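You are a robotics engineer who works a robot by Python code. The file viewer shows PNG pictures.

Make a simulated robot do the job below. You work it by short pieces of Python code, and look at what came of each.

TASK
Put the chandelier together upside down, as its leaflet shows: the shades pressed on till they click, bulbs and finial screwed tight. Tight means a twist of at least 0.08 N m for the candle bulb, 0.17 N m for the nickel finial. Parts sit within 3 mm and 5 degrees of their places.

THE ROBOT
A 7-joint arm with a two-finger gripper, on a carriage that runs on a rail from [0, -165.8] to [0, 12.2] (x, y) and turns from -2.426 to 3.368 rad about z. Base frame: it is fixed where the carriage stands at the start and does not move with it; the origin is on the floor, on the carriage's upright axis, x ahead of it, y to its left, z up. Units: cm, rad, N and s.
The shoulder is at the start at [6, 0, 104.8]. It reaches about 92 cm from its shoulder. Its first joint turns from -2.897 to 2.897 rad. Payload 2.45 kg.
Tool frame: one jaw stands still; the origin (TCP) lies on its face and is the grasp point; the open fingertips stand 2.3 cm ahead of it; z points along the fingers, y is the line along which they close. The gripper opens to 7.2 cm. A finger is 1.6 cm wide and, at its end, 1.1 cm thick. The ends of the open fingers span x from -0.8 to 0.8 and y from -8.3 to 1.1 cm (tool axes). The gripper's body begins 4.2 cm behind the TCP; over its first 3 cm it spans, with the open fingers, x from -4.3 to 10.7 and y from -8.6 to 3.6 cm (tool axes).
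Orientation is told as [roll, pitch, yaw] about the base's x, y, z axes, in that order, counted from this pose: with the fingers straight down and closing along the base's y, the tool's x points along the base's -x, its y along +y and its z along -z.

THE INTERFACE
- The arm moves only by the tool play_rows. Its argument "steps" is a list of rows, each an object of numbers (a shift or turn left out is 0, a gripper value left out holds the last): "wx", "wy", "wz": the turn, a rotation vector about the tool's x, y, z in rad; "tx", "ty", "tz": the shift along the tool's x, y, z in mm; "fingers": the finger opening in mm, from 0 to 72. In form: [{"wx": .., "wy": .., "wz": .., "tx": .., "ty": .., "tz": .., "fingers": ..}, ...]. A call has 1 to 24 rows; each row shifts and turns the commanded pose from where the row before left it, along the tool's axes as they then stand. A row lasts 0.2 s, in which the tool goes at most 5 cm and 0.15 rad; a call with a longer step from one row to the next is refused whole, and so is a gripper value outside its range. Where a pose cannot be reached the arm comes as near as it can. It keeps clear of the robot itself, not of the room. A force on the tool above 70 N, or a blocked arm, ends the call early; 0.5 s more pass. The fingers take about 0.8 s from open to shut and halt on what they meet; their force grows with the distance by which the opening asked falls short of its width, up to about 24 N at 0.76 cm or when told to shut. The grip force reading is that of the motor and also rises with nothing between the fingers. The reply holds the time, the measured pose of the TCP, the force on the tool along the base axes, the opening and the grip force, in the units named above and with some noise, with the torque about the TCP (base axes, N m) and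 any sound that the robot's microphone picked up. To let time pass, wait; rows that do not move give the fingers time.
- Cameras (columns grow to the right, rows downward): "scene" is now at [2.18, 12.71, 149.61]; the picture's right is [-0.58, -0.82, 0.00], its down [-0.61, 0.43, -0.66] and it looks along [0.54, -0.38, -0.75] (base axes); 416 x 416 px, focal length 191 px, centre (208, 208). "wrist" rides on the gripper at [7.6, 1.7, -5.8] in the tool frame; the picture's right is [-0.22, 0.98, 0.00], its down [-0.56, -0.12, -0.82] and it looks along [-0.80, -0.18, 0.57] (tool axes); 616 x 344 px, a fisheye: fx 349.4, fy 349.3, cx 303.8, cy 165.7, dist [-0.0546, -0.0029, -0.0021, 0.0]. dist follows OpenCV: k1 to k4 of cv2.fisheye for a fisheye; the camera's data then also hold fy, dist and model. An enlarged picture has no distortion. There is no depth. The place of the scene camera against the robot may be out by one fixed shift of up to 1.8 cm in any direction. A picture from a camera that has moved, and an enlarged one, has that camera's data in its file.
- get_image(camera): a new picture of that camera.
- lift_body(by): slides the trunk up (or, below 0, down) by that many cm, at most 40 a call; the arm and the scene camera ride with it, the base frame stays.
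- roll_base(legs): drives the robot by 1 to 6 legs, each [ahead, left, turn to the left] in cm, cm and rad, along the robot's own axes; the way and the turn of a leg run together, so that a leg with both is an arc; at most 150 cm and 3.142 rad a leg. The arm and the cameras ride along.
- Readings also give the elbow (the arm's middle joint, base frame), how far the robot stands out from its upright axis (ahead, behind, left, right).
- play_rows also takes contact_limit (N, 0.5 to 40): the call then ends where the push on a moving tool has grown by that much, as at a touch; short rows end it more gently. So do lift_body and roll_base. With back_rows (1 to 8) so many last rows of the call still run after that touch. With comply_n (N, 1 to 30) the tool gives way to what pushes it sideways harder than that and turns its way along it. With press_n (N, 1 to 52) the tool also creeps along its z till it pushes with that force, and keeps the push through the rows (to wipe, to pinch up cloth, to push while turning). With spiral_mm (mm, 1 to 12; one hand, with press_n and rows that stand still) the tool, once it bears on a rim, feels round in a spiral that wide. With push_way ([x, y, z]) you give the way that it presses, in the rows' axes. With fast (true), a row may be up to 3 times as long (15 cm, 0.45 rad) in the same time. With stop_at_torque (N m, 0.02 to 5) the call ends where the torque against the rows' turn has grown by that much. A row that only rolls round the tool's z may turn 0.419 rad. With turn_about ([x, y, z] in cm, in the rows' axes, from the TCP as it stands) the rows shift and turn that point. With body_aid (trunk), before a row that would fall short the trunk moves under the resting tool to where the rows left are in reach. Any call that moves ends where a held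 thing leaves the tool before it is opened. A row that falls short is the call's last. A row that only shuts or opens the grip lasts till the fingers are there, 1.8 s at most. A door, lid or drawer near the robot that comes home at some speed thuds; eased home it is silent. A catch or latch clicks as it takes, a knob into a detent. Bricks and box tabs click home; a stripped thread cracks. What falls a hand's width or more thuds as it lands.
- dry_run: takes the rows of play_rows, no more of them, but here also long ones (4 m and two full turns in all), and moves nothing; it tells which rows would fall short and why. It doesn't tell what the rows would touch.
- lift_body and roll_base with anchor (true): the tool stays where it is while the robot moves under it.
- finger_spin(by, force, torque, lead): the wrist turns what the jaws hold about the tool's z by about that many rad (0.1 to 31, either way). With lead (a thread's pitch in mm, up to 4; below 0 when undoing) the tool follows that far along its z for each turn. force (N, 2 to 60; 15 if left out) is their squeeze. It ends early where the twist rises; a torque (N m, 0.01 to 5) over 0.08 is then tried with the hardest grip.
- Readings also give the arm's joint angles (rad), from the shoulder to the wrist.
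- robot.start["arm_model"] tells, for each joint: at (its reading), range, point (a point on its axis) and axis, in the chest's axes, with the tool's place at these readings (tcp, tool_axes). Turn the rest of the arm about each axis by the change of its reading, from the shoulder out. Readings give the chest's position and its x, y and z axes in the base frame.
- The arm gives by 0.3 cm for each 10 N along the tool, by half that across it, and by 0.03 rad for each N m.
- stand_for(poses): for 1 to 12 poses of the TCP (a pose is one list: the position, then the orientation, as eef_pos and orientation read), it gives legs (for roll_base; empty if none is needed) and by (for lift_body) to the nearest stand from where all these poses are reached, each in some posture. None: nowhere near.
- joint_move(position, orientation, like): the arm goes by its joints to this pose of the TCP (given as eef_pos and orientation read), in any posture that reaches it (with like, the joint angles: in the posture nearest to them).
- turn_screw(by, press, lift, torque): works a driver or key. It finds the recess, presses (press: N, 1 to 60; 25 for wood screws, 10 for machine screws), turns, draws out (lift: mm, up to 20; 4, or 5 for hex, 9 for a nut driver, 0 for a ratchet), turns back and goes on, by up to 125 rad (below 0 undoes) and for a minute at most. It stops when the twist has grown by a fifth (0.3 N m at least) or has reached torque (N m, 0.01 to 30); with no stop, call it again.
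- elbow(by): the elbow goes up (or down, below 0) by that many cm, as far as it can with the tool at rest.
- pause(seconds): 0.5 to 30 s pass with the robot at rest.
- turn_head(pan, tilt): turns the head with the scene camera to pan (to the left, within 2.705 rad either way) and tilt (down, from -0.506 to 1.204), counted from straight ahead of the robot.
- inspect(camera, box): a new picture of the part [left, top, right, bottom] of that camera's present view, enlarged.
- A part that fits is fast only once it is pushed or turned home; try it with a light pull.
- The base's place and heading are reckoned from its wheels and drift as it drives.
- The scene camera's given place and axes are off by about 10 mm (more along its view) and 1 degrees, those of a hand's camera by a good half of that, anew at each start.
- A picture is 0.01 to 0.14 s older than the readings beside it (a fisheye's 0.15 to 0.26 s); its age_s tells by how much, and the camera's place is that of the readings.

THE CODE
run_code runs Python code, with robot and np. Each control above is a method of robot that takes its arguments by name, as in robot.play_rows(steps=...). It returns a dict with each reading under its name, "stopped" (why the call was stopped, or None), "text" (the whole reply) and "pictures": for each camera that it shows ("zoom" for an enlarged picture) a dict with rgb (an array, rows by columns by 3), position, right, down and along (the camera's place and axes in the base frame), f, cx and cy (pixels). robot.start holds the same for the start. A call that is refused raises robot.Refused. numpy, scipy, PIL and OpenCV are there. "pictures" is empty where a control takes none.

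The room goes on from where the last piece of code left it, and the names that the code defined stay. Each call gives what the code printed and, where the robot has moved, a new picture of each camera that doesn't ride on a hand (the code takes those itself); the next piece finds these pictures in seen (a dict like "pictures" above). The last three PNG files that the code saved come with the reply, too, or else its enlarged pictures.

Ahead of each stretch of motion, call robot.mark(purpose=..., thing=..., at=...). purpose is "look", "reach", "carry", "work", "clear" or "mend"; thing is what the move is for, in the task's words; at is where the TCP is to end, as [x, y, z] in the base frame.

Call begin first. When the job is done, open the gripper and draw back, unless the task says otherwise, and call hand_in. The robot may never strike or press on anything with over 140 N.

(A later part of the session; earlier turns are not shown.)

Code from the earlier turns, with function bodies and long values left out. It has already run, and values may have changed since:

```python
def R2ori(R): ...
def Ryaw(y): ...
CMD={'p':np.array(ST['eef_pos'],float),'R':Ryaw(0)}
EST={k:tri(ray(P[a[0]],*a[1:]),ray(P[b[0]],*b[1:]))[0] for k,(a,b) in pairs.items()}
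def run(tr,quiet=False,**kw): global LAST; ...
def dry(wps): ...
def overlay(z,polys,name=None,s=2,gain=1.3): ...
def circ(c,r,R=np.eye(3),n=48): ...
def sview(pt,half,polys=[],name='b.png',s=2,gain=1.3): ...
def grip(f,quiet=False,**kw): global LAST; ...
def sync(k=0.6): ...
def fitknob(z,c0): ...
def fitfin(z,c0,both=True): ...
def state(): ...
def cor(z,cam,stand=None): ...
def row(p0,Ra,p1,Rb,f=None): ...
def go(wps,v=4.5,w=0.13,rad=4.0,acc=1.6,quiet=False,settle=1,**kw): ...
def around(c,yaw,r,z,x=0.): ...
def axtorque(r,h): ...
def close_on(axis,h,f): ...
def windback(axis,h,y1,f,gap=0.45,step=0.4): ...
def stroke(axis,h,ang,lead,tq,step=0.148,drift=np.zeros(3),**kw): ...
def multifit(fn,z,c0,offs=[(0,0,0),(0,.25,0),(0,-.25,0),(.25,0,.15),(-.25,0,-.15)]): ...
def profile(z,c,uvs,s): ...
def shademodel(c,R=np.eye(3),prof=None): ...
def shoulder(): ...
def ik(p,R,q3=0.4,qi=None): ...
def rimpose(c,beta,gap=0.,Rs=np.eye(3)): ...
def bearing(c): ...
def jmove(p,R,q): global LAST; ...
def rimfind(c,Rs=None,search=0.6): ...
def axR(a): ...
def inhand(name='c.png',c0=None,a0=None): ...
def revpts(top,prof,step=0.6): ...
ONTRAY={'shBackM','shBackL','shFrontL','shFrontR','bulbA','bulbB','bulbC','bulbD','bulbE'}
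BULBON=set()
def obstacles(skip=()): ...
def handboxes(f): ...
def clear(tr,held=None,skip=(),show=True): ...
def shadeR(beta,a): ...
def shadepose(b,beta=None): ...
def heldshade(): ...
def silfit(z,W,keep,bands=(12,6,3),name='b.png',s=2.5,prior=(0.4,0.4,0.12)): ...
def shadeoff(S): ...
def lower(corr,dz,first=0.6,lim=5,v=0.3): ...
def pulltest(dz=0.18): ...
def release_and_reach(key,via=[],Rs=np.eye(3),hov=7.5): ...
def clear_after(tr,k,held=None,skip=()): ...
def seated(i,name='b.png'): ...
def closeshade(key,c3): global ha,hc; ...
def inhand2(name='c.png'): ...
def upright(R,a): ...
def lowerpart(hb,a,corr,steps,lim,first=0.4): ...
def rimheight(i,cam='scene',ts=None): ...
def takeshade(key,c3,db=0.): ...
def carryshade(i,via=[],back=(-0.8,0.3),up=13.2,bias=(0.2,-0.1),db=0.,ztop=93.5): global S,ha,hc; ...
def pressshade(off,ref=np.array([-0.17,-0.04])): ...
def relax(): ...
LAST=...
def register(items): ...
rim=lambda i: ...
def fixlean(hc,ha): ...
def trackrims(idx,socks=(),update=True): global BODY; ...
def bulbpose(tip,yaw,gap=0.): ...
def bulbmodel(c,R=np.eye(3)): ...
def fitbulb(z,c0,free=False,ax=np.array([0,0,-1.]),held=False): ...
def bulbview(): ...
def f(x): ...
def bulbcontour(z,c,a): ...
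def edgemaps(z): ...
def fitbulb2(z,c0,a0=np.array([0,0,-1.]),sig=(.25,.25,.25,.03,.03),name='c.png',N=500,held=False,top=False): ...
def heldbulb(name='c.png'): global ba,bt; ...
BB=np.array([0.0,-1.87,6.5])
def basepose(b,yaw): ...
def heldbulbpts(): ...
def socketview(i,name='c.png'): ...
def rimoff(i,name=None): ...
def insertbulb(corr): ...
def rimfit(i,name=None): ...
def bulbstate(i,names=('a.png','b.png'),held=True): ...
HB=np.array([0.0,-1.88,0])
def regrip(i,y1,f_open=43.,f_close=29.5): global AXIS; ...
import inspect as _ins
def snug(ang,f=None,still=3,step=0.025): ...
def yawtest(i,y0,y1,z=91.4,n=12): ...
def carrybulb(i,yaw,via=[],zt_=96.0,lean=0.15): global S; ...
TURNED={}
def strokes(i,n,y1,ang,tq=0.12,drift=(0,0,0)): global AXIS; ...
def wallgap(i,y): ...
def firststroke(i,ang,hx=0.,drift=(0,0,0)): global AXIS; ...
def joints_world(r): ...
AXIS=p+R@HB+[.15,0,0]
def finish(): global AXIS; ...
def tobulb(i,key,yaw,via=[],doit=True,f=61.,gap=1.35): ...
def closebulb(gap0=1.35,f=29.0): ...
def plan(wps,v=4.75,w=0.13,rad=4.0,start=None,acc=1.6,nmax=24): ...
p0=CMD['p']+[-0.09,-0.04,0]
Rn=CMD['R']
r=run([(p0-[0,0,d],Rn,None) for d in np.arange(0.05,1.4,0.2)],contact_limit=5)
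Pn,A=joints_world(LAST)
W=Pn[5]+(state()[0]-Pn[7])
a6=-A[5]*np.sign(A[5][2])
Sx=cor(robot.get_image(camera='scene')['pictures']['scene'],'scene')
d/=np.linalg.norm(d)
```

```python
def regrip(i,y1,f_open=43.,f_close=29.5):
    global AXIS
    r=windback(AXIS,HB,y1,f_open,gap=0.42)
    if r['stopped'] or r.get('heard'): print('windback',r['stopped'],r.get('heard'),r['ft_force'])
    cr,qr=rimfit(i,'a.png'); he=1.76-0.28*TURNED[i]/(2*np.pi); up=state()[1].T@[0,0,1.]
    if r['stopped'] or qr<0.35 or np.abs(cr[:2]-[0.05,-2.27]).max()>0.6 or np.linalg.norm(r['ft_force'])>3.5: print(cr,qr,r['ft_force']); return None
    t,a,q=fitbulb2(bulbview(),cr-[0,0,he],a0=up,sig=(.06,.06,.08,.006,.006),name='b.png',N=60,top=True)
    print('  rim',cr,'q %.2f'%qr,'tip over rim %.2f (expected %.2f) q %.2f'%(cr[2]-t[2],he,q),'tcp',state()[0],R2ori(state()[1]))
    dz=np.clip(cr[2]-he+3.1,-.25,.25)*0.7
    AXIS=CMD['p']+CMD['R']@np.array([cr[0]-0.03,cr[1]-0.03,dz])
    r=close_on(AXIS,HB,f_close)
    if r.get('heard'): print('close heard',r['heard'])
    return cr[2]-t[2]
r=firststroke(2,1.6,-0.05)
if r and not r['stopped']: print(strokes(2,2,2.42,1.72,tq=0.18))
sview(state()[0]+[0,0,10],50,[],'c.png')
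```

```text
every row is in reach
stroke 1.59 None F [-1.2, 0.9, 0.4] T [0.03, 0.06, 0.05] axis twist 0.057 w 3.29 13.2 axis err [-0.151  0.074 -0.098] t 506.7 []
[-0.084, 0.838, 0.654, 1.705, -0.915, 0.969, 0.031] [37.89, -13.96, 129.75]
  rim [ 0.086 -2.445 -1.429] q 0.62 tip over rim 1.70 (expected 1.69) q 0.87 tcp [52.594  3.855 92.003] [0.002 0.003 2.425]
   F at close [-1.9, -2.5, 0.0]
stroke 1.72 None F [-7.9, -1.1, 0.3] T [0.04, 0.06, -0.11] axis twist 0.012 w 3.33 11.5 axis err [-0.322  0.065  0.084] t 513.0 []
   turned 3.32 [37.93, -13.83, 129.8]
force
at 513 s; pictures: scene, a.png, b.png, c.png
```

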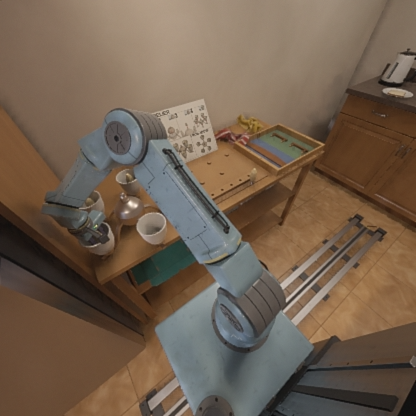

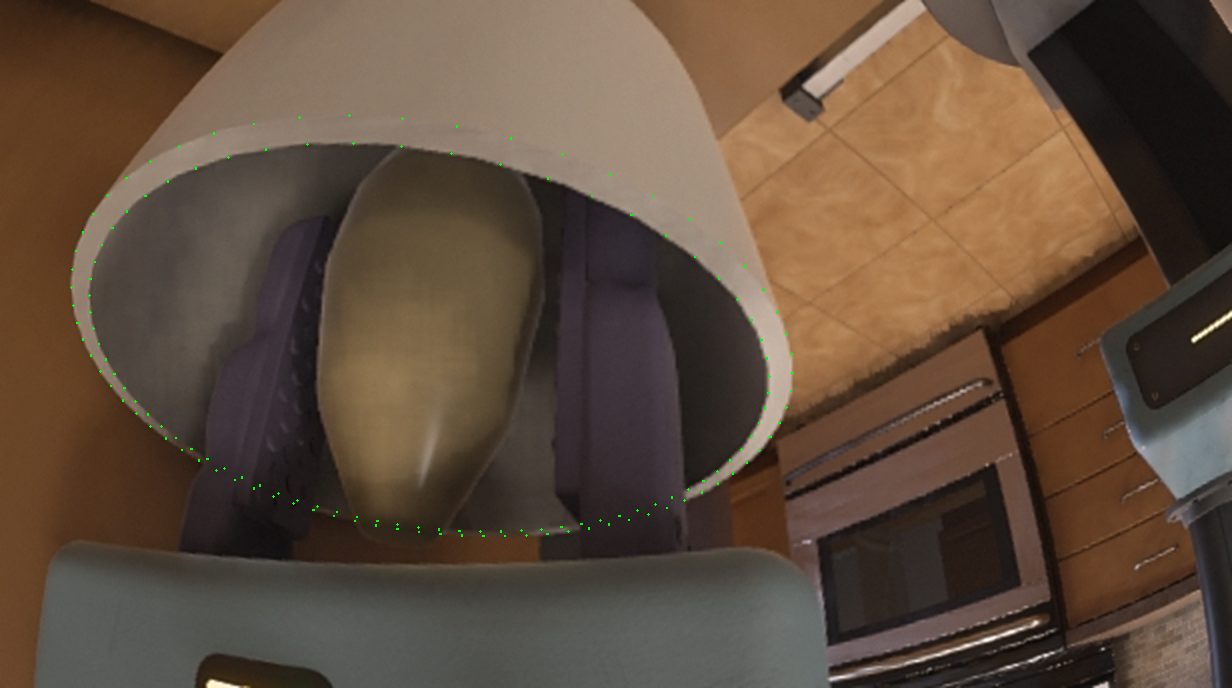

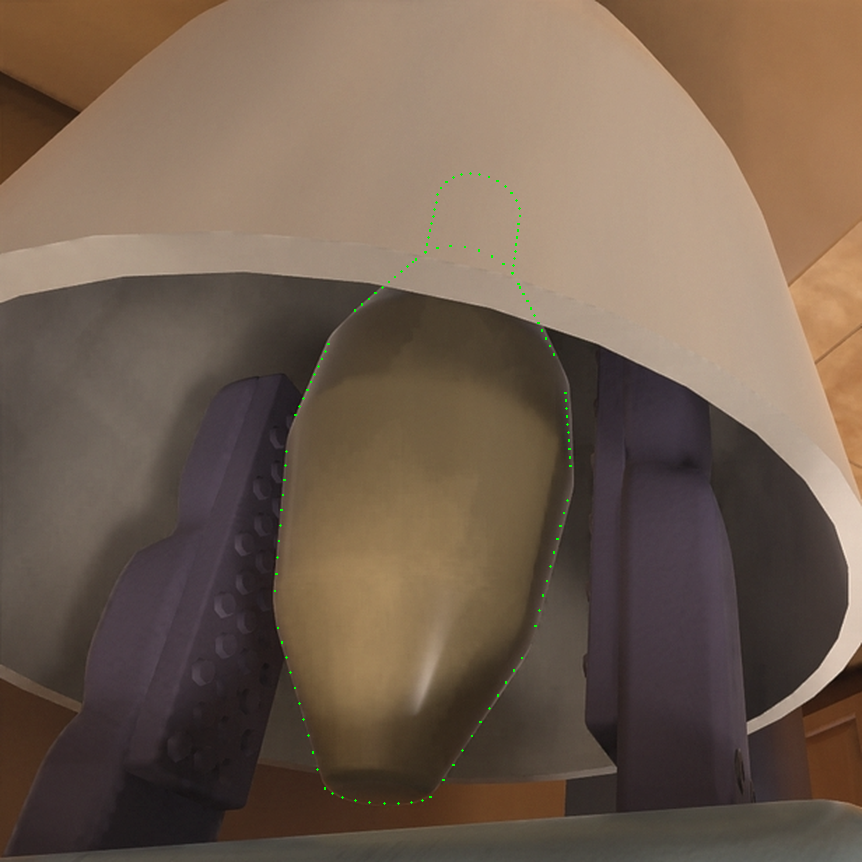

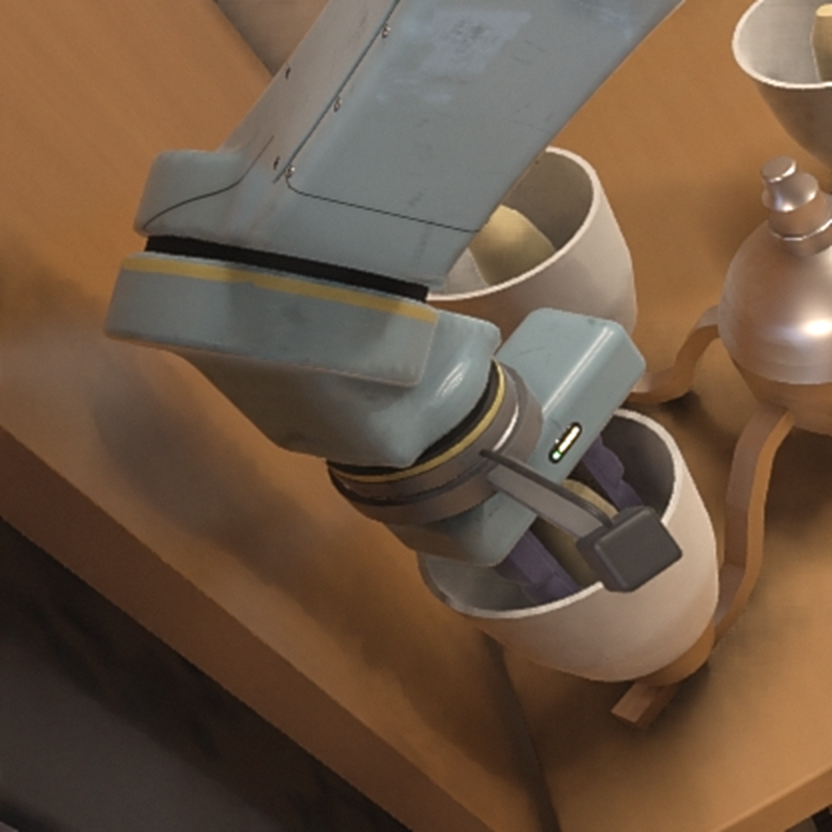

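```python
YOFF=0.03
exec(_ins.getsource(regrip).replace('cr[1]-0.03','cr[1]+YOFF'))
print(strokes(2,4,2.43,1.75,tq=0.18,drift=(-.18,0,0)))
```

```text
rim [-0.021 -2.416 -1.463] q 0.57 tip over rim 1.63 (expected 1.61) q 0.87 tcp [52.896  3.918 91.922] [0.001 0.005 2.435]
   F at close [-0.2, -3.7, 2.7]
stroke 1.75 None F [0.1, -2.2, 2.3] T [-0.02, 0.02, -0.01] axis twist 0.008 w 3.27 9.5 axis err [-0.053 -0.055  0.125] t 519.6 []
   turned 5.07 [37.89, -13.6, 129.66]
  rim [ 0.03  -2.217 -1.541] q 0.58 tip over rim 1.57 (expected 1.53) q 0.88 tcp [52.934  4.113 92.029] [-0.001  0.005  2.436]
   F at close [0.3, 0.4, 0.5]
stroke 1.75 None F [1.8, 1.9, 4.8] T [-0.01, 0.01, 0.08] axis twist 0.038 w 3.29 11.4 axis err [0.024 0.048 0.098] t 525.8 []
   turned 6.82 [38.04, -13.86, 129.84]
  rim [ 0.037 -2.383 -1.731] q 0.61 tip over rim 1.47 (expected 1.46) q 0.88 tcp [52.827  4.08  91.785] [-0.002  0.004  2.434]
   F at close [-0.5, 0.0, 1.1]
stroke 1.76 None F [-1.7, -0.2, 4.5] T [-0.05, 0.03, -0.04] axis twist -0.014 w 3.32 12.1 axis err [-0.121 -0.094  0.062] t 532.1 []
   turned 8.58 [38.08, -13.73, 129.65]
  rim [-0.057 -2.248 -1.854] q 0.63 tip over rim 1.40 (expected 1.38) q 0.89 tcp [52.918  4.138 91.633] [0.001 0.005 2.433]
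   F at close [-0.5, -0.1, -0.4]
stroke 1.75 None F [4.8, -1.9, 0.9] T [0.02, 0.02, 0.05] axis twist -0.002 w 3.33 9.7 axis err [ 0.118  0.017 -0.327] t 538.3 []
   turned 10.34 [37.96, -13.33, 129.65]
more
at 538 s; pictures: scene, a.png, b.png
```

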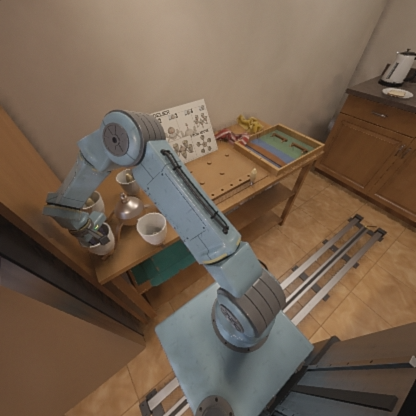

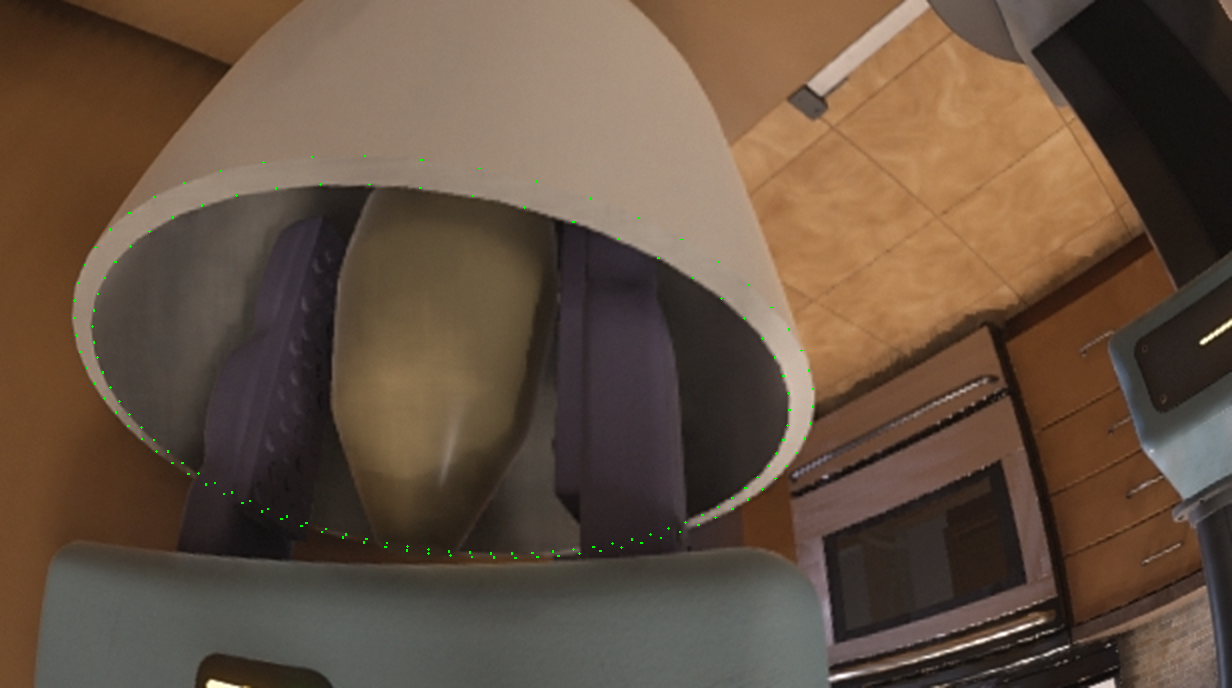

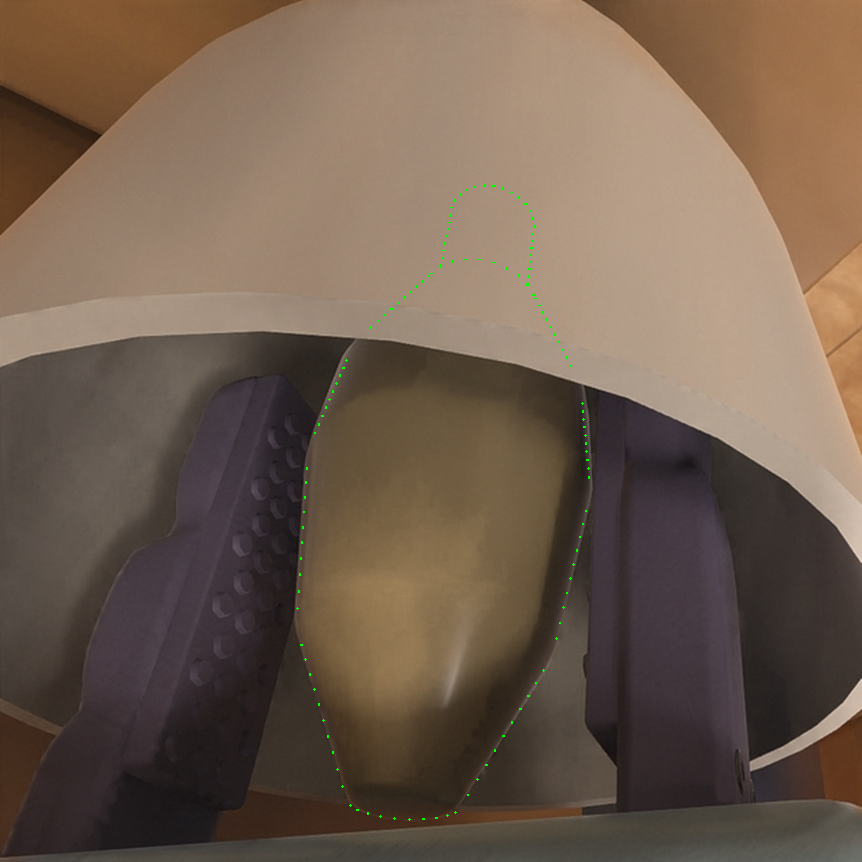

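```python
s=strokes(2,4,2.43,1.75,tq=0.18,drift=(-.14,0,0)); print(s)
if s=='more':
    s=strokes(2,1,2.43,18.3-TURNED[2],tq=0.14,drift=(-.08,0,0)); print(s)
```

```text
rim [ 0.069 -2.549 -1.864] q 0.64 tip over rim 1.33 (expected 1.30) q 0.88 tcp [52.619  3.923 91.697] [0.001 0.006 2.433]
   F at close [-1.1, -1.1, 0.3]
stroke 1.75 None F [0.5, -3.7, 1.9] T [0.0, 0.01, -0.04] axis twist -0.015 w 3.31 12.2 axis err [-0.099 -0.18  -0.132] t 544.7 []
   turned 12.10 [37.79, -13.36, 129.65]
  rim [ 0.062 -2.157 -1.984] q 0.56 tip over rim 1.26 (expected 1.22) q 0.89 tcp [52.962  4.296 91.55 ] [-0.002  0.006  2.433]
   F at close [0.6, 0.2, -0.1]
stroke 1.76 None F [4.2, 1.2, -0.8] T [0.03, 0.03, 0.08] axis twist 0.009 w 3.31 11.6 axis err [-0.128 -0.06  -0.234] t 551.1 []
   turned 13.85 [37.95, -13.37, 129.59]
  rim [-0.063 -2.365 -2.125] q 0.58 tip over rim 1.16 (expected 1.14) q 0.88 tcp [53.043  4.038 91.456] [0.002 0.006 2.433]
   F at close [-0.8, -3.4, -0.2]
stroke 1.75 None F [-0.5, -3.3, -0.1] T [-0.03, 0.01, 0.02] axis twist 0.056 w 3.32 11.6 axis err [-0.007  0.008 -0.294] t 557.8 []
   turned 15.61 [37.83, -13.09, 129.66]
  rim [-0.066 -2.293 -1.999] q 0.51 tip over rim 1.07 (expected 1.06) q 0.88 tcp [52.973  4.11  91.561] [ 0.    -0.003  2.426]
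   F at close [0.9, -0.1, 0.4]
stroke 1.75 None F [7.0, -1.8, 2.1] T [-0.04, -0.03, 0.12] axis twist 0.036 w 3.34 12.3 axis err [ 0.108 -0.046 -0.129] t 563.9 []
   turned 17.35 [37.84, -13.18, 129.77]
force
at 564 s; pictures: scene, a.png, b.png
```

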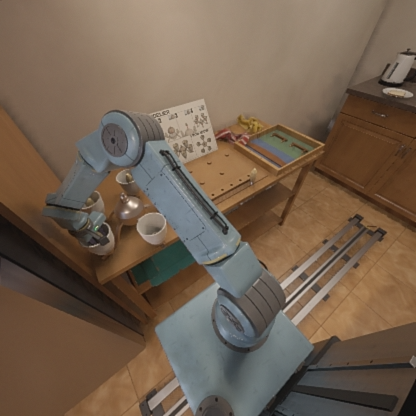

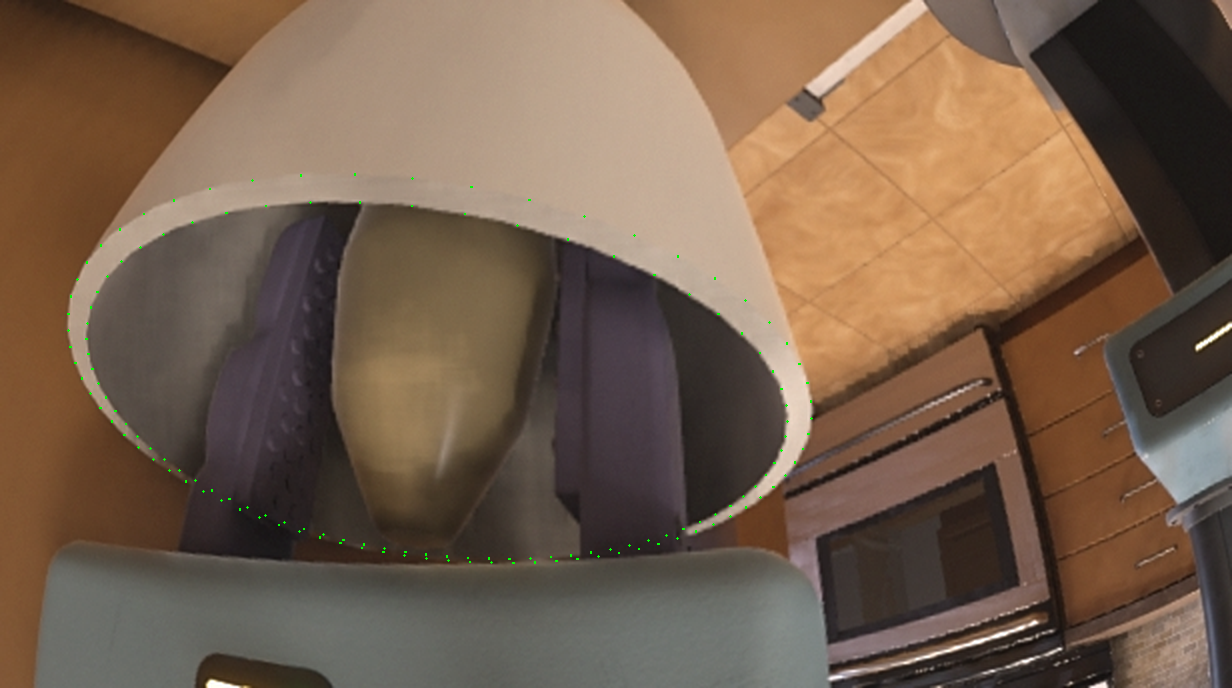

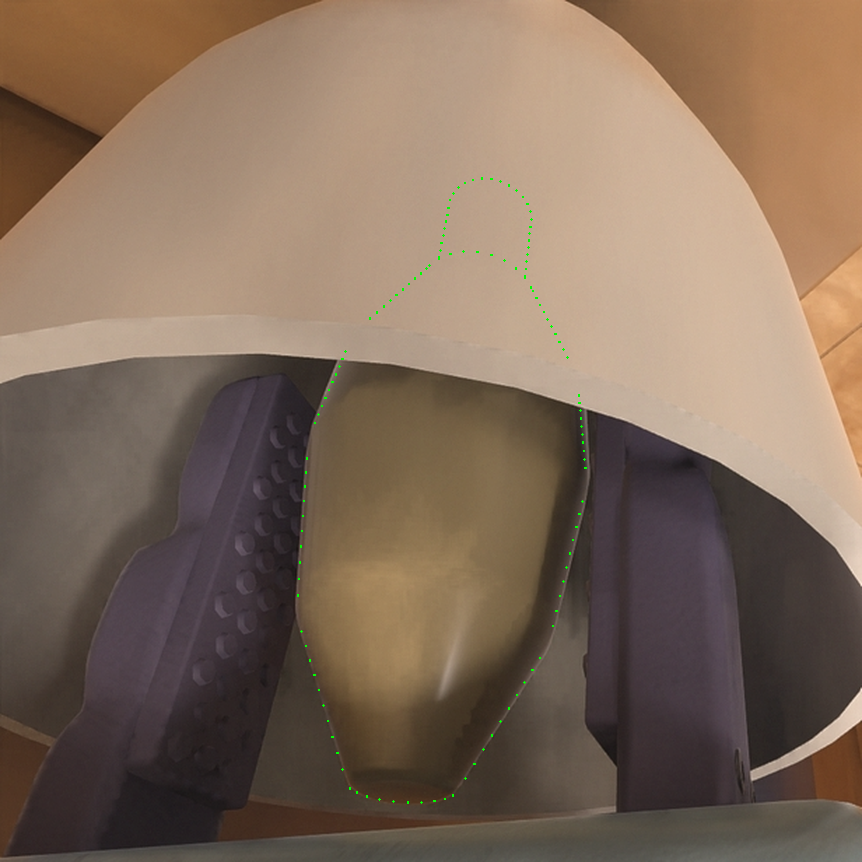

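```python
def creep(i,ymin,step=0.1,target=0.15):
    global AXIS
    while R2ori(CMD['R'])[2]-step>=ymin:
        y0=R2ori(state()[1])[2]
        r,AXIS=stroke(AXIS,HB,step,0.28,0.3,step=0.05001); TURNED[i]+=y0-r['orientation'][2]; tw=axtorque(r,HB); print('   turned %.2f'%TURNED[i],'yaw lag %.3f'%(r['orientation'][2]-R2ori(CMD['R'])[2]))
        if tw>target or r['stopped'] or r.get('heard'): return tw
        if tw>0.08: step=0.05
    return None
s=strokes(2,1,2.43,18.35-TURNED[2],tq=0.14,drift=(-.04,0,0)); print(s)
if s=='more': print(creep(2,0.66))
```

```text
rim [ 0.169 -2.398 -2.134] q 0.57 tip over rim 0.97 (expected 0.99) q 0.89 tcp [52.751  4.125 91.455] [ 0.001 -0.001  2.43 ]
   F at close [-0.3, 0.3, -1.0]
stroke 1.00 None F [-0.8, -0.6, -0.5] T [-0.03, 0.0, 0.02] axis twist 0.033 w 3.31 9.6 axis err [-0.095  0.032 -0.295] t 569.4 []
   turned 18.35 [39.15, -16.17, 128.71]
more
stroke 0.10 None F [-1.8, -0.5, 2.4] T [-0.02, 0.03, 0.05] axis twist 0.069 w 3.31 9.7 axis err [-0.173  0.015 -0.314] t 570.1 []
   turned 18.45 yaw lag 0.001
stroke 0.10 None F [-1.9, -1.5, 1.9] T [-0.07, 0.0, 0.09] axis twist 0.127 w 3.31 9.7 axis err [-0.147  0.04  -0.39 ] t 570.9 []
   turned 18.55 yaw lag -0.002
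stroke 0.05 None F [0.9, -2.3, 2.2] T [0.06, 0.02, 0.08] axis twist 0.106 w 3.31 9.2 axis err [-0.172 -0.038 -0.289] t 571.3 []
   turned 18.59 yaw lag 0.004
stroke 0.04 None F [-1.3, -0.6, 3.7] T [-0.01, 0.03, 0.1] axis twist 0.120 w 3.31 9.4 axis err [-0.258 -0.171 -0.209] t 571.7 []
   turned 18.64 yaw lag 0.006
stroke 0.05 None F [0.2, -0.9, 3.4] T [-0.01, 0.04, 0.13] axis twist 0.140 w 3.31 9.8 axis err [-0.168  0.009 -0.218] t 572.1 []
   turned 18.69 yaw lag 0.007
stroke 0.04 None F [2.5, -1.3, 4.0] T [-0.01, -0.03, 0.16] axis twist 0.151 w 3.31 9.7 axis err [-0.101 -0.038 -0.273] t 572.5 []
   turned 18.74 yaw lag 0.006
0.1514839064897681
at 572 s; pictures: scene, a.png, b.png
```

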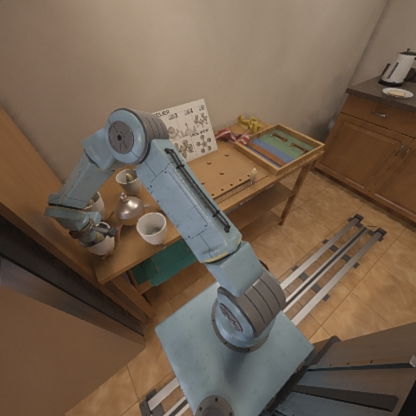

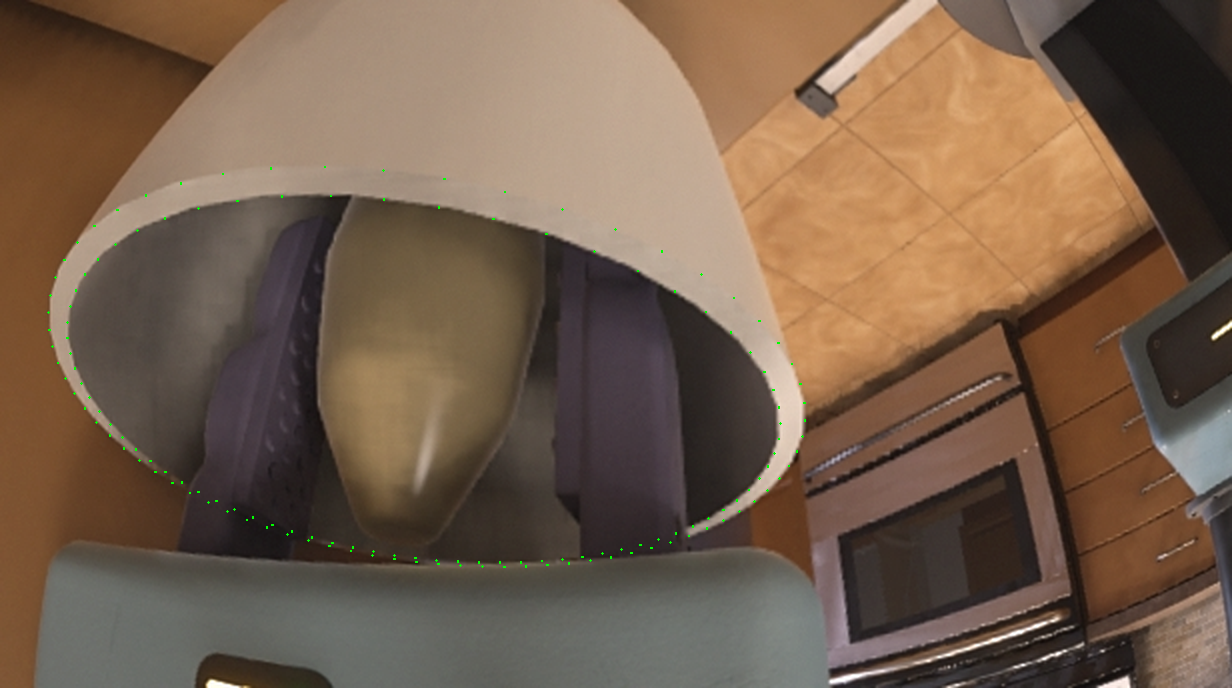

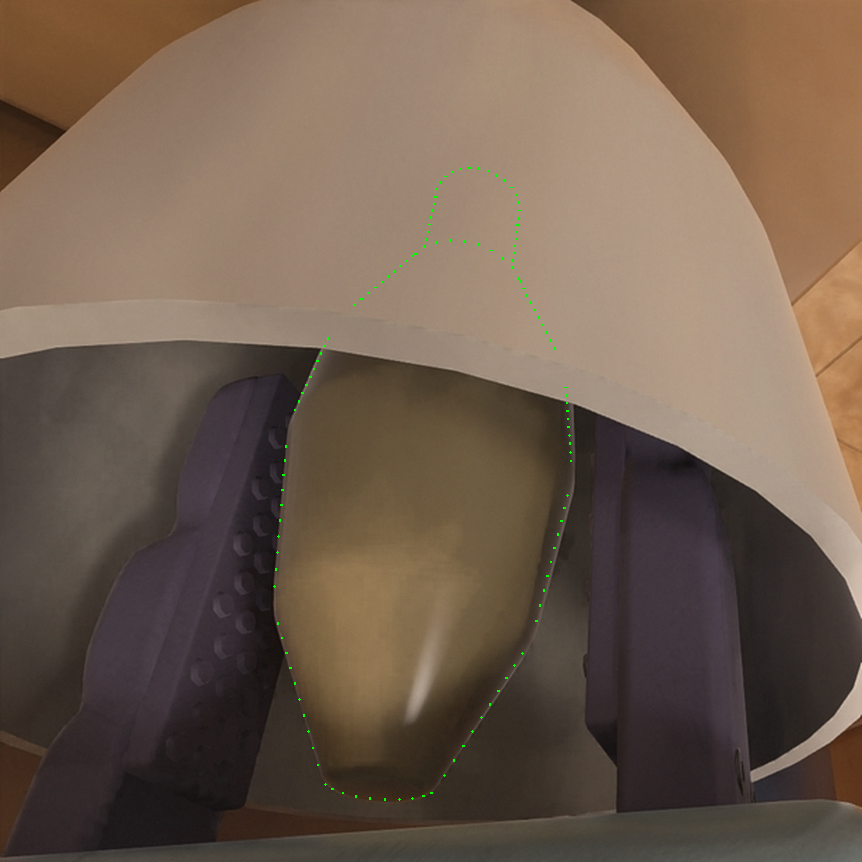

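```python
z=sview(EST['bulbE']-[0,0,4],20,[],'b.png'); overlay(z,[bulbcontour(z,EST['bulbE'],np.array([0,0,1.]))[0]],'b.png',2,1.3)
def tobulb2(i,key,yaw,f=61.,gap=1.35):
    p,R=state(); Rn=CMD['R']; p1=np.r_[CMD['p'][:2]*.3+p[:2]*.7,p[2]]+Rn@[0,0.42,0]
    g,Rg=bulbpose(EST[key],yaw,gap); y0=R2ori(Rn)[2]; g=g+[0,0,.1]
    wp=[(p1+[0,0,4.5],Rn,43),(p1+[0,-0.5,9.5],Ryaw(y0+.05),43),(g+[0,0,13],Rg,f),(g+[0,0,7],Rg,f)]
    sv=dict(CMD); CMD['f']=43.
    tr=[(p1+[0,0,.15],Rn,43.)]+plan(wp,rad=[1,4,5],start=(p1+[0,0,.15],Rn),acc=1.2,w=0.14,v=4.85)
    ok=dry(wp+[(g,Rg)]); c=clear_after(tr,4,skip=[]); CMD.update(sv); print(len(tr),'rows')
    if not(ok and c>0.7 and len(tr)<=24): return False
    robot.mark(purpose='clear',thing='candle bulb in its socket',at=(p1+[0,0,9]).tolist())
    r=grip(43,True); print('open',r['grip_width'],r['ft_force'],r.get('heard'),state()[0]-CMD['p'],R2ori(state()[1])-R2ori(CMD['R'])); sync(0.7)
    robot.mark(purpose='reach',thing='last candle bulb on the tray',at=g.tolist())
    r=run(tr); BULBON.add(i)
    if r['stopped']: return False
    sync(0.8); r=go([(g+[0,0,5.8],Rg),(g,Rg)],rad=1,acc=1.2); return not r['stopped']
ok=tobulb2(2,'bulbE',1.3)
if ok:
    ok=closebulb(); print(ok); trackrims(range(5))
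```

```text
every row is in reach
clear [('mov-bulbE', 2.92), ('fix-bulbE', 3.1), ('wrist-wall', 4.11), ('box-wall', 4.21), ('mov-dome', 4.41), ('mov-shade2', 4.7)]
24 rows
open 4.28 [0.4, -0.1, 1.0] None [-0.315  0.063 -0.403] [-0.004  0.007 -0.002]
stopped: None | time_s=578.3 ft_force=[-0.4, 0.5, -0.3] ft_torque=[-0.01, -0.01, -0.04] grip_width=6.06 finger_force=0.1 joint angles=[1.229, 0.984, 0.707, 1.319, -1.007, 1.26, -2.079] elbow=[20.43, -51.59, 124.58] | trunk [-53.2, 5.8] base [-0.13, -19.26, 0.004]
    joints allow a turn about the tool's z of : [6.283, -0.873]
   tcp [ 46.976 -66.612  94.106] ori [-0.005 -0.005  1.302] | cmd [ 46.766 -66.655  94.439] [0.  0.  1.3]
stopped: None | time_s=579.6 ft_force=[0.8, 0.3, -0.6] ft_torque=[-0.01, 0.05, 0.01] grip_width=6.06 finger_force=0.1 joint angles=[1.208, 1.079, 0.656, 1.335, -1.026, 1.141, -2.005] elbow=[21.66, -53.13, 121.62] | trunk [-53.2, 5.8] base [-0.13, -19.26, 0.004]
    joints allow a turn about the tool's z of : [6.283, -1.047]
   tcp [ 46.791 -66.824  87.389] ori [0.007 0.    1.298] | cmd [ 46.766 -66.655  87.439] [0.  0.  1.3]
bulb at [ 0.094 -3.259 -3.018] [ 0.002  0.007 -1.   ] 0.85 expected [-0.156 -2.99  -3.05 ]
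[0.9, 0.5, 0.4] 3.31 14.6 None None
held tip [-0.182 -1.875 -3.089] axis [-0.012  0.02  -1.   ] base [-0.068 -2.062  6.508] q 0.81 world axis [-0.017  0.021  1.   ]
True
body [62.89  -8.341] -23.32 change [0.014 0.006] -0.07 used [0, 1, 2, 3, 4] res [-0.06  0.01 -0.02 -0.02  0.01 -0.07  0.06  0.03  0.01  0.03]
at 582 s; pictures: scene, b.png, a.png, c.png
```

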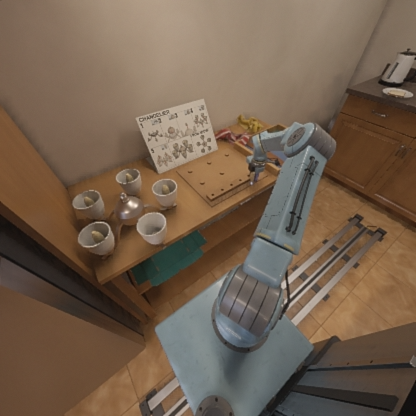

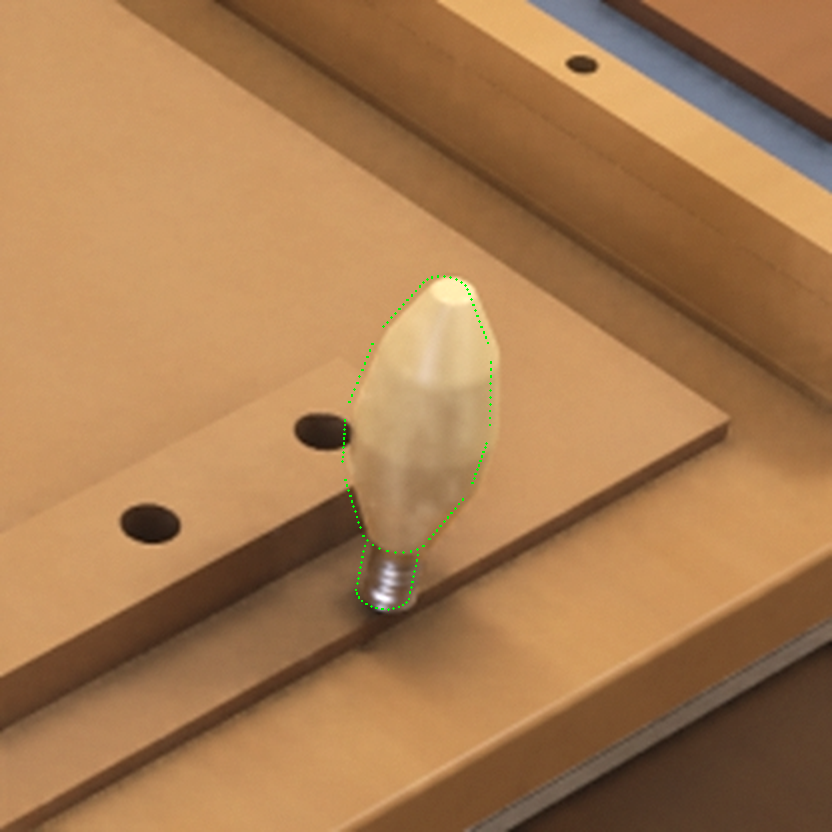

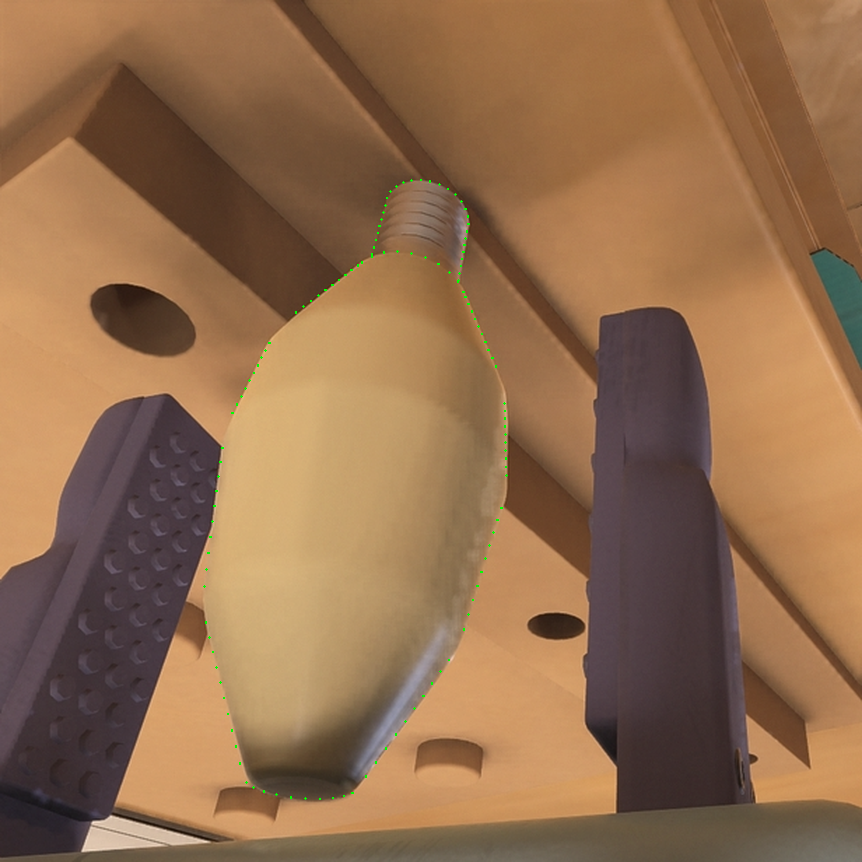

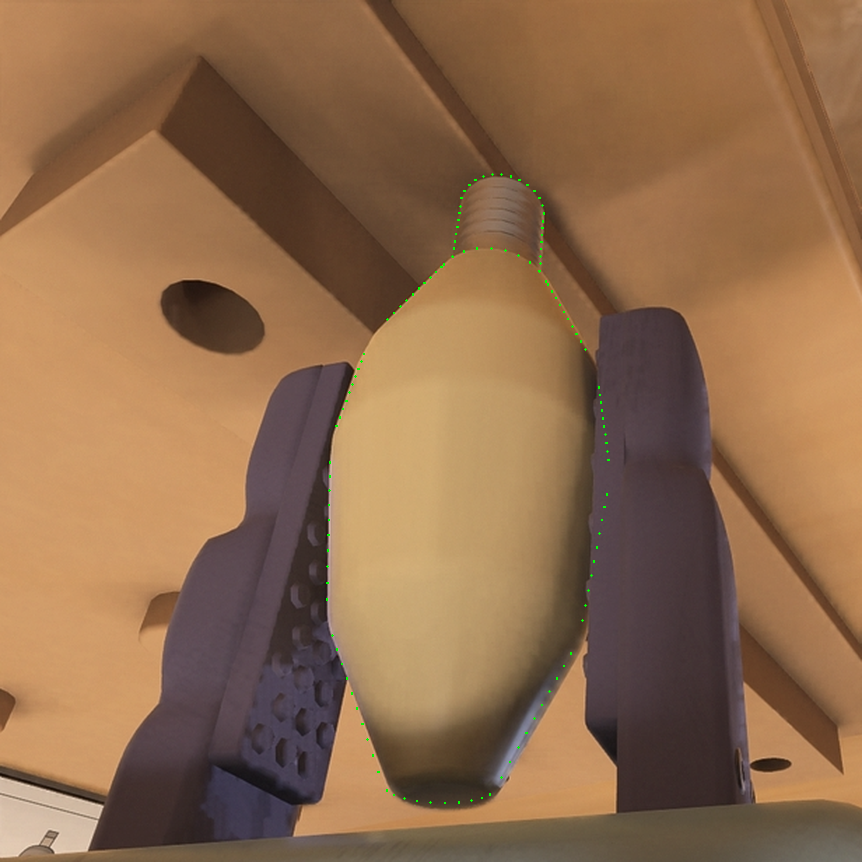

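```python
ONTRAY.discard('bulbE'); o=carrybulb(3,2.6,zt_=96.2)
```

```text
21 rows
every row is in reach
clear [('fix-shade3', 1.09), ('mov-shade3', 1.8), ('held-shade3', 2.63), ('box-shade3', 4.8), ('body-shade3', 4.8), ('cam-shade3', 4.8)]
stopped: None | time_s=586.1 ft_force=[0.0, -0.3, -1.2] ft_torque=[0.0, 0.04, 0.0] grip_width=3.31 finger_force=14.1 joint angles=[0.579, 0.698, 0.976, 2.197, -1.141, 0.857, -1.78] elbow=[30.78, -31.7, 134.38] | trunk [-53.2, 5.8] base [-0.13, -19.26, 0.004]
    joints allow a turn about the tool's z of : [6.283, -1.222]
   tcp [ 45.943 -13.593  94.152] ori [-0.001  0.003  2.596] | cmd [ 45.807 -13.571  94.13 ] [0.  0.  2.6]
held tip [-0.205 -1.833 -3.111] axis [-0.015  0.027 -1.   ] base [-0.056 -2.089  6.485] q 0.83 world axis [-0.03  -0.014  0.999]
socket seen-known [ 0.03  -0.194  0.   ] 0.51 rim [ 0.009 -0.157  0.   ] [ 0.005 -0.15  -0.006] 0.68 | base-socket [0.196 0.38  0.939]
rimfit world [ 46.765 -12.125  93.437] -known [-0.006 -0.156 -0.013] q 0.63 base-rim [0.232 0.342]
at 586 s; pictures: scene, b.png, a.png, c.png
```

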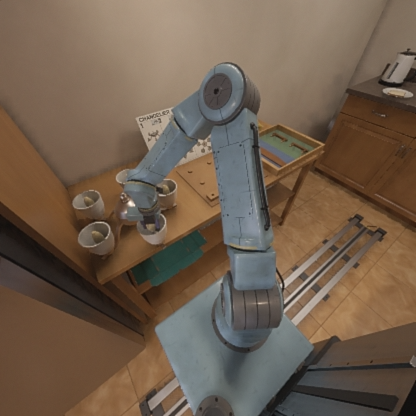

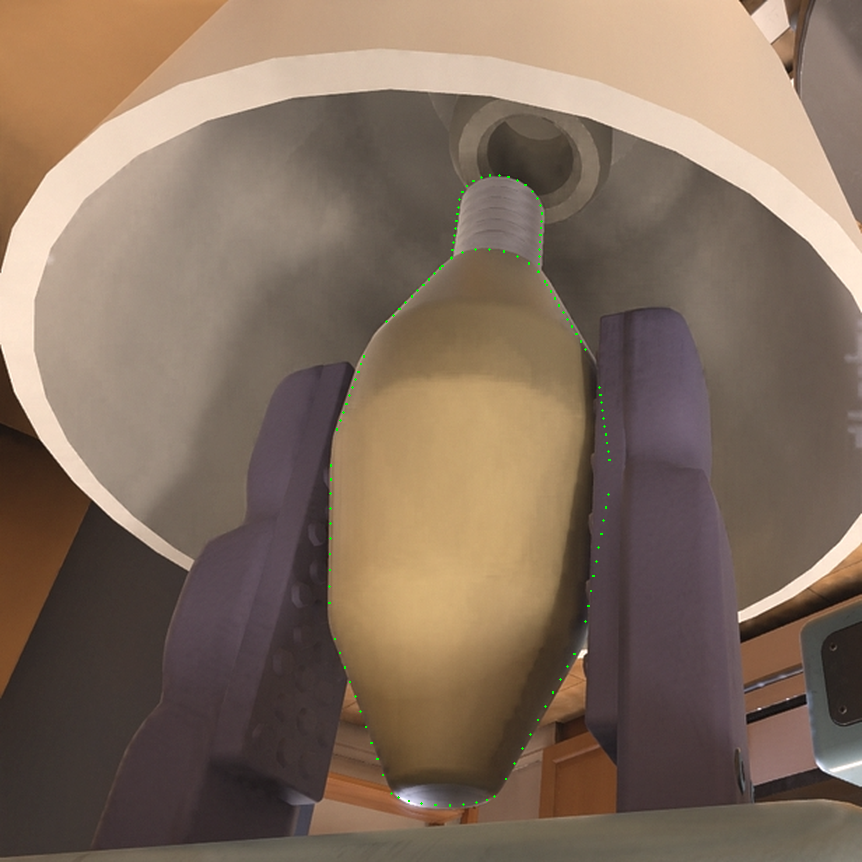

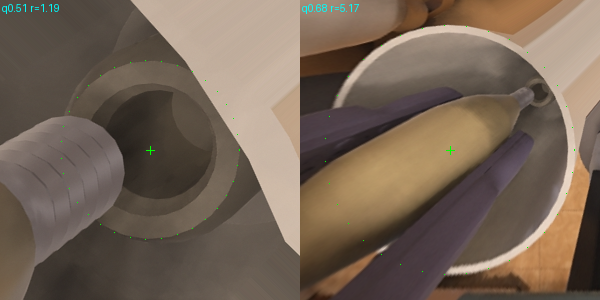

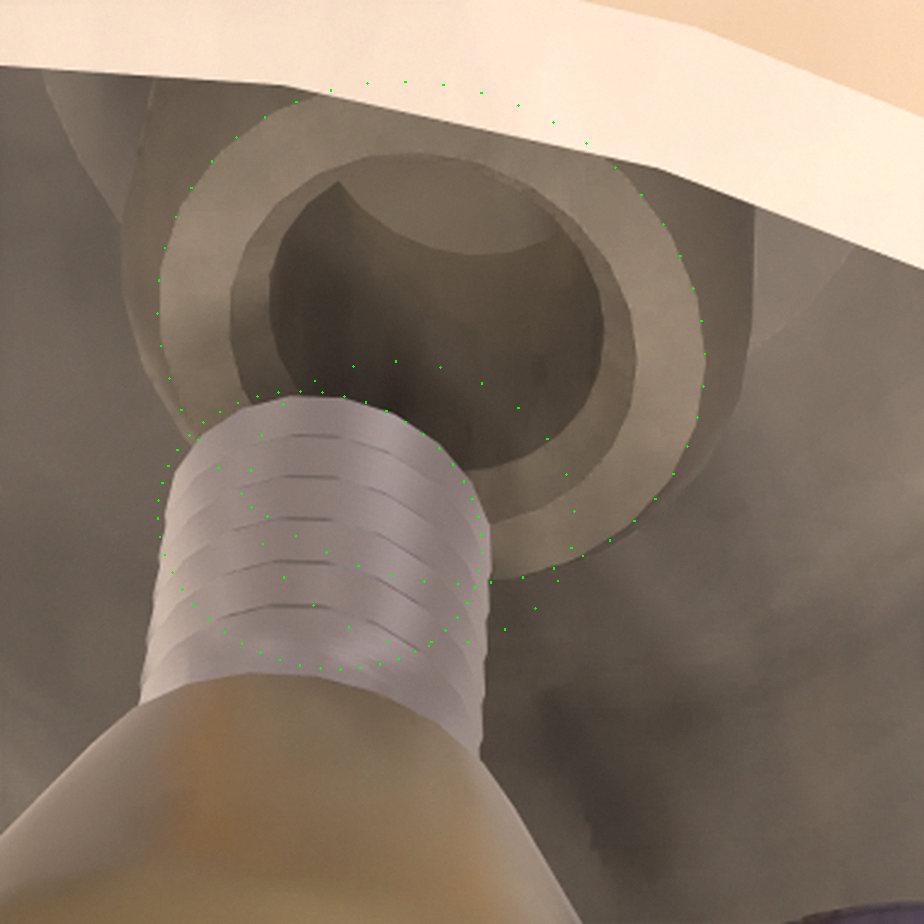

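```python
a=np.array([0,0,-1.])*.45+ba*.55; sync(0.5)
r=lowerpart(BB,a/np.linalg.norm(a),np.array([-0.21,-0.34]),[0.25]*12,5,first=0.3); bulbstate(3)
```

```text
stopped: stopped in row 10: the force on the tool changed by as much as was asked; the commanded pose now lies on the row's line, as far along as the tool got | time_s=588.6 ft_force=[3.0, 3.5, 0.8] ft_torque=[0.09, -0.06, -0.05] grip_width=3.31 finger_force=13.5 joint angles=[0.55, 0.73, 0.929, 2.208, -1.176, 0.826, -1.737] elbow=[32.32, -31.65, 133.77] | trunk [-53.2, 5.8] base [-0.13, -19.26, 0.004]
    joints allow a turn about the tool's z of : [6.283, -1.222]
    stopped in row 10 : the force on the tool changed by as much as was asked; the commanded pose now lies on the row's line, as far along as the tool got
   tcp [ 45.783 -13.711  92.142] ori [ 0.008 -0.009  2.593] | cmd [ 45.771 -13.871  90.868] [ 0.015 -0.009  2.598]
  rim [ 0.048 -1.843 -1.376] q 0.70 | tip [-0.093 -1.864 -3.13 ] q 0.84 tip over rim 1.75 off [-0.141 -0.021]
at 589 s; pictures: scene, a.png, b.png
```

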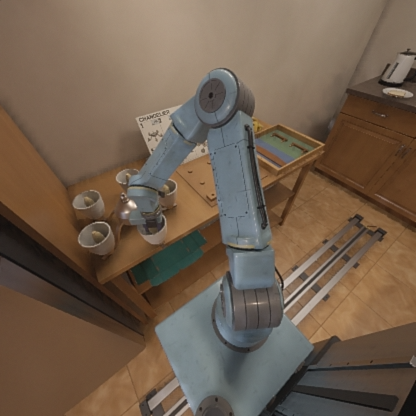

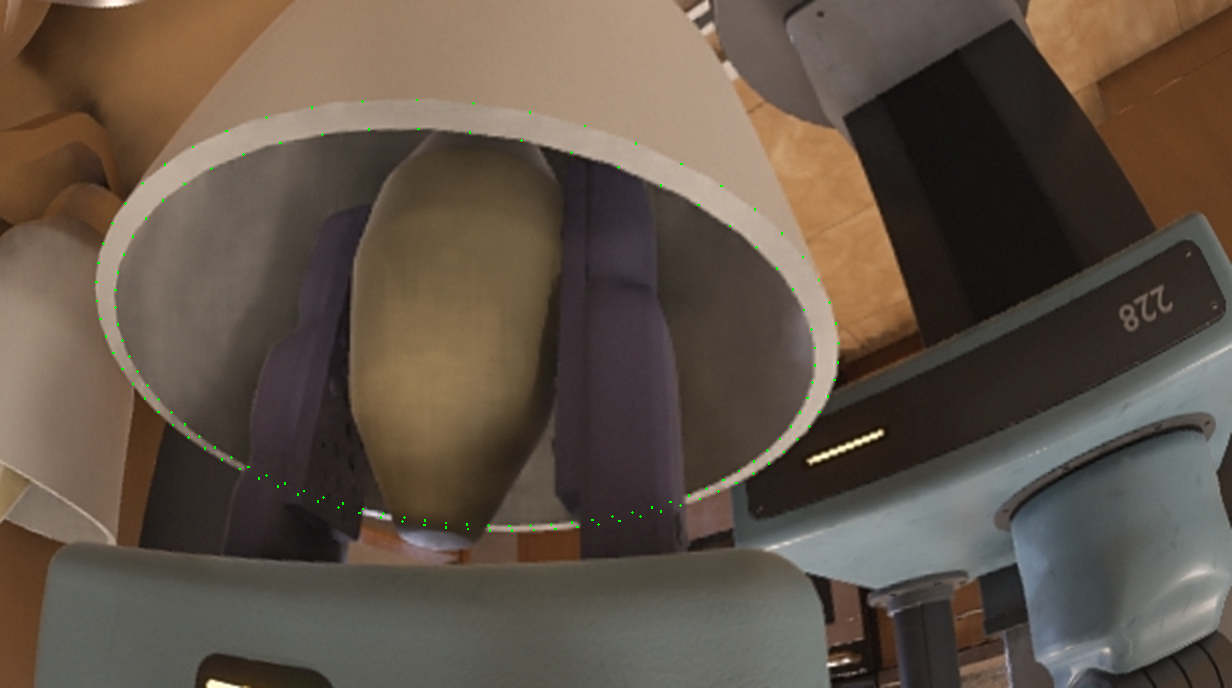

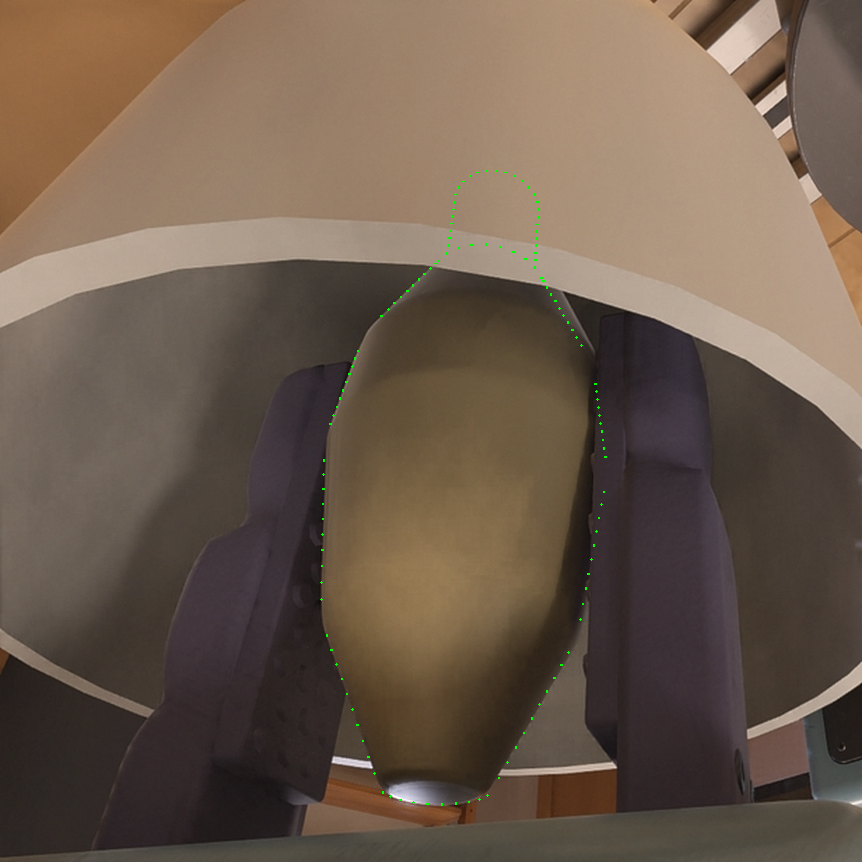

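```python
exec(_ins.getsource(firststroke).replace("AXIS=CMD['p']+CMD['R']@h;","AXIS=CMD['p']+CMD['R']@h+[.07,.09,0];"))
r=firststroke(3,3.55,-0.02)
if r and not r['stopped'] and np.linalg.norm(r['ft_force'][:2])<7: print(strokes(3,1,2.6,3.55,tq=0.18,drift=(-.05,0,0)))
```

```text
every row is in reach
stroke 3.56 None F [1.3, 5.0, 2.2] T [0.01, 0.03, 0.0] axis twist 0.063 w 3.31 13.3 axis err [-0.164 -0.072 -0.088] t 594.6 []
[-0.093, 0.56, 0.122, 2.122, -0.283, 0.539, 1.154] [30.41, -16.26, 137.19]
  rim [ 0.092 -2.383 -1.764] q 0.68 tip over rim 1.62 (expected 1.60) q 0.90 tcp [ 45.34  -14.073  91.824] [-0.002 -0.     2.596]
   F at close [1.3, 0.0, 0.8]
stroke 3.56 None F [0.6, 4.1, -0.5] T [0.0, 0.08, -0.05] axis twist 0.006 w 3.28 9.2 axis err [-0.177 -0.108 -0.051] t 605.1 []
   turned 7.11 [30.88, -16.14, 137.26]
more
at 605 s; pictures: scene, a.png, b.png
```

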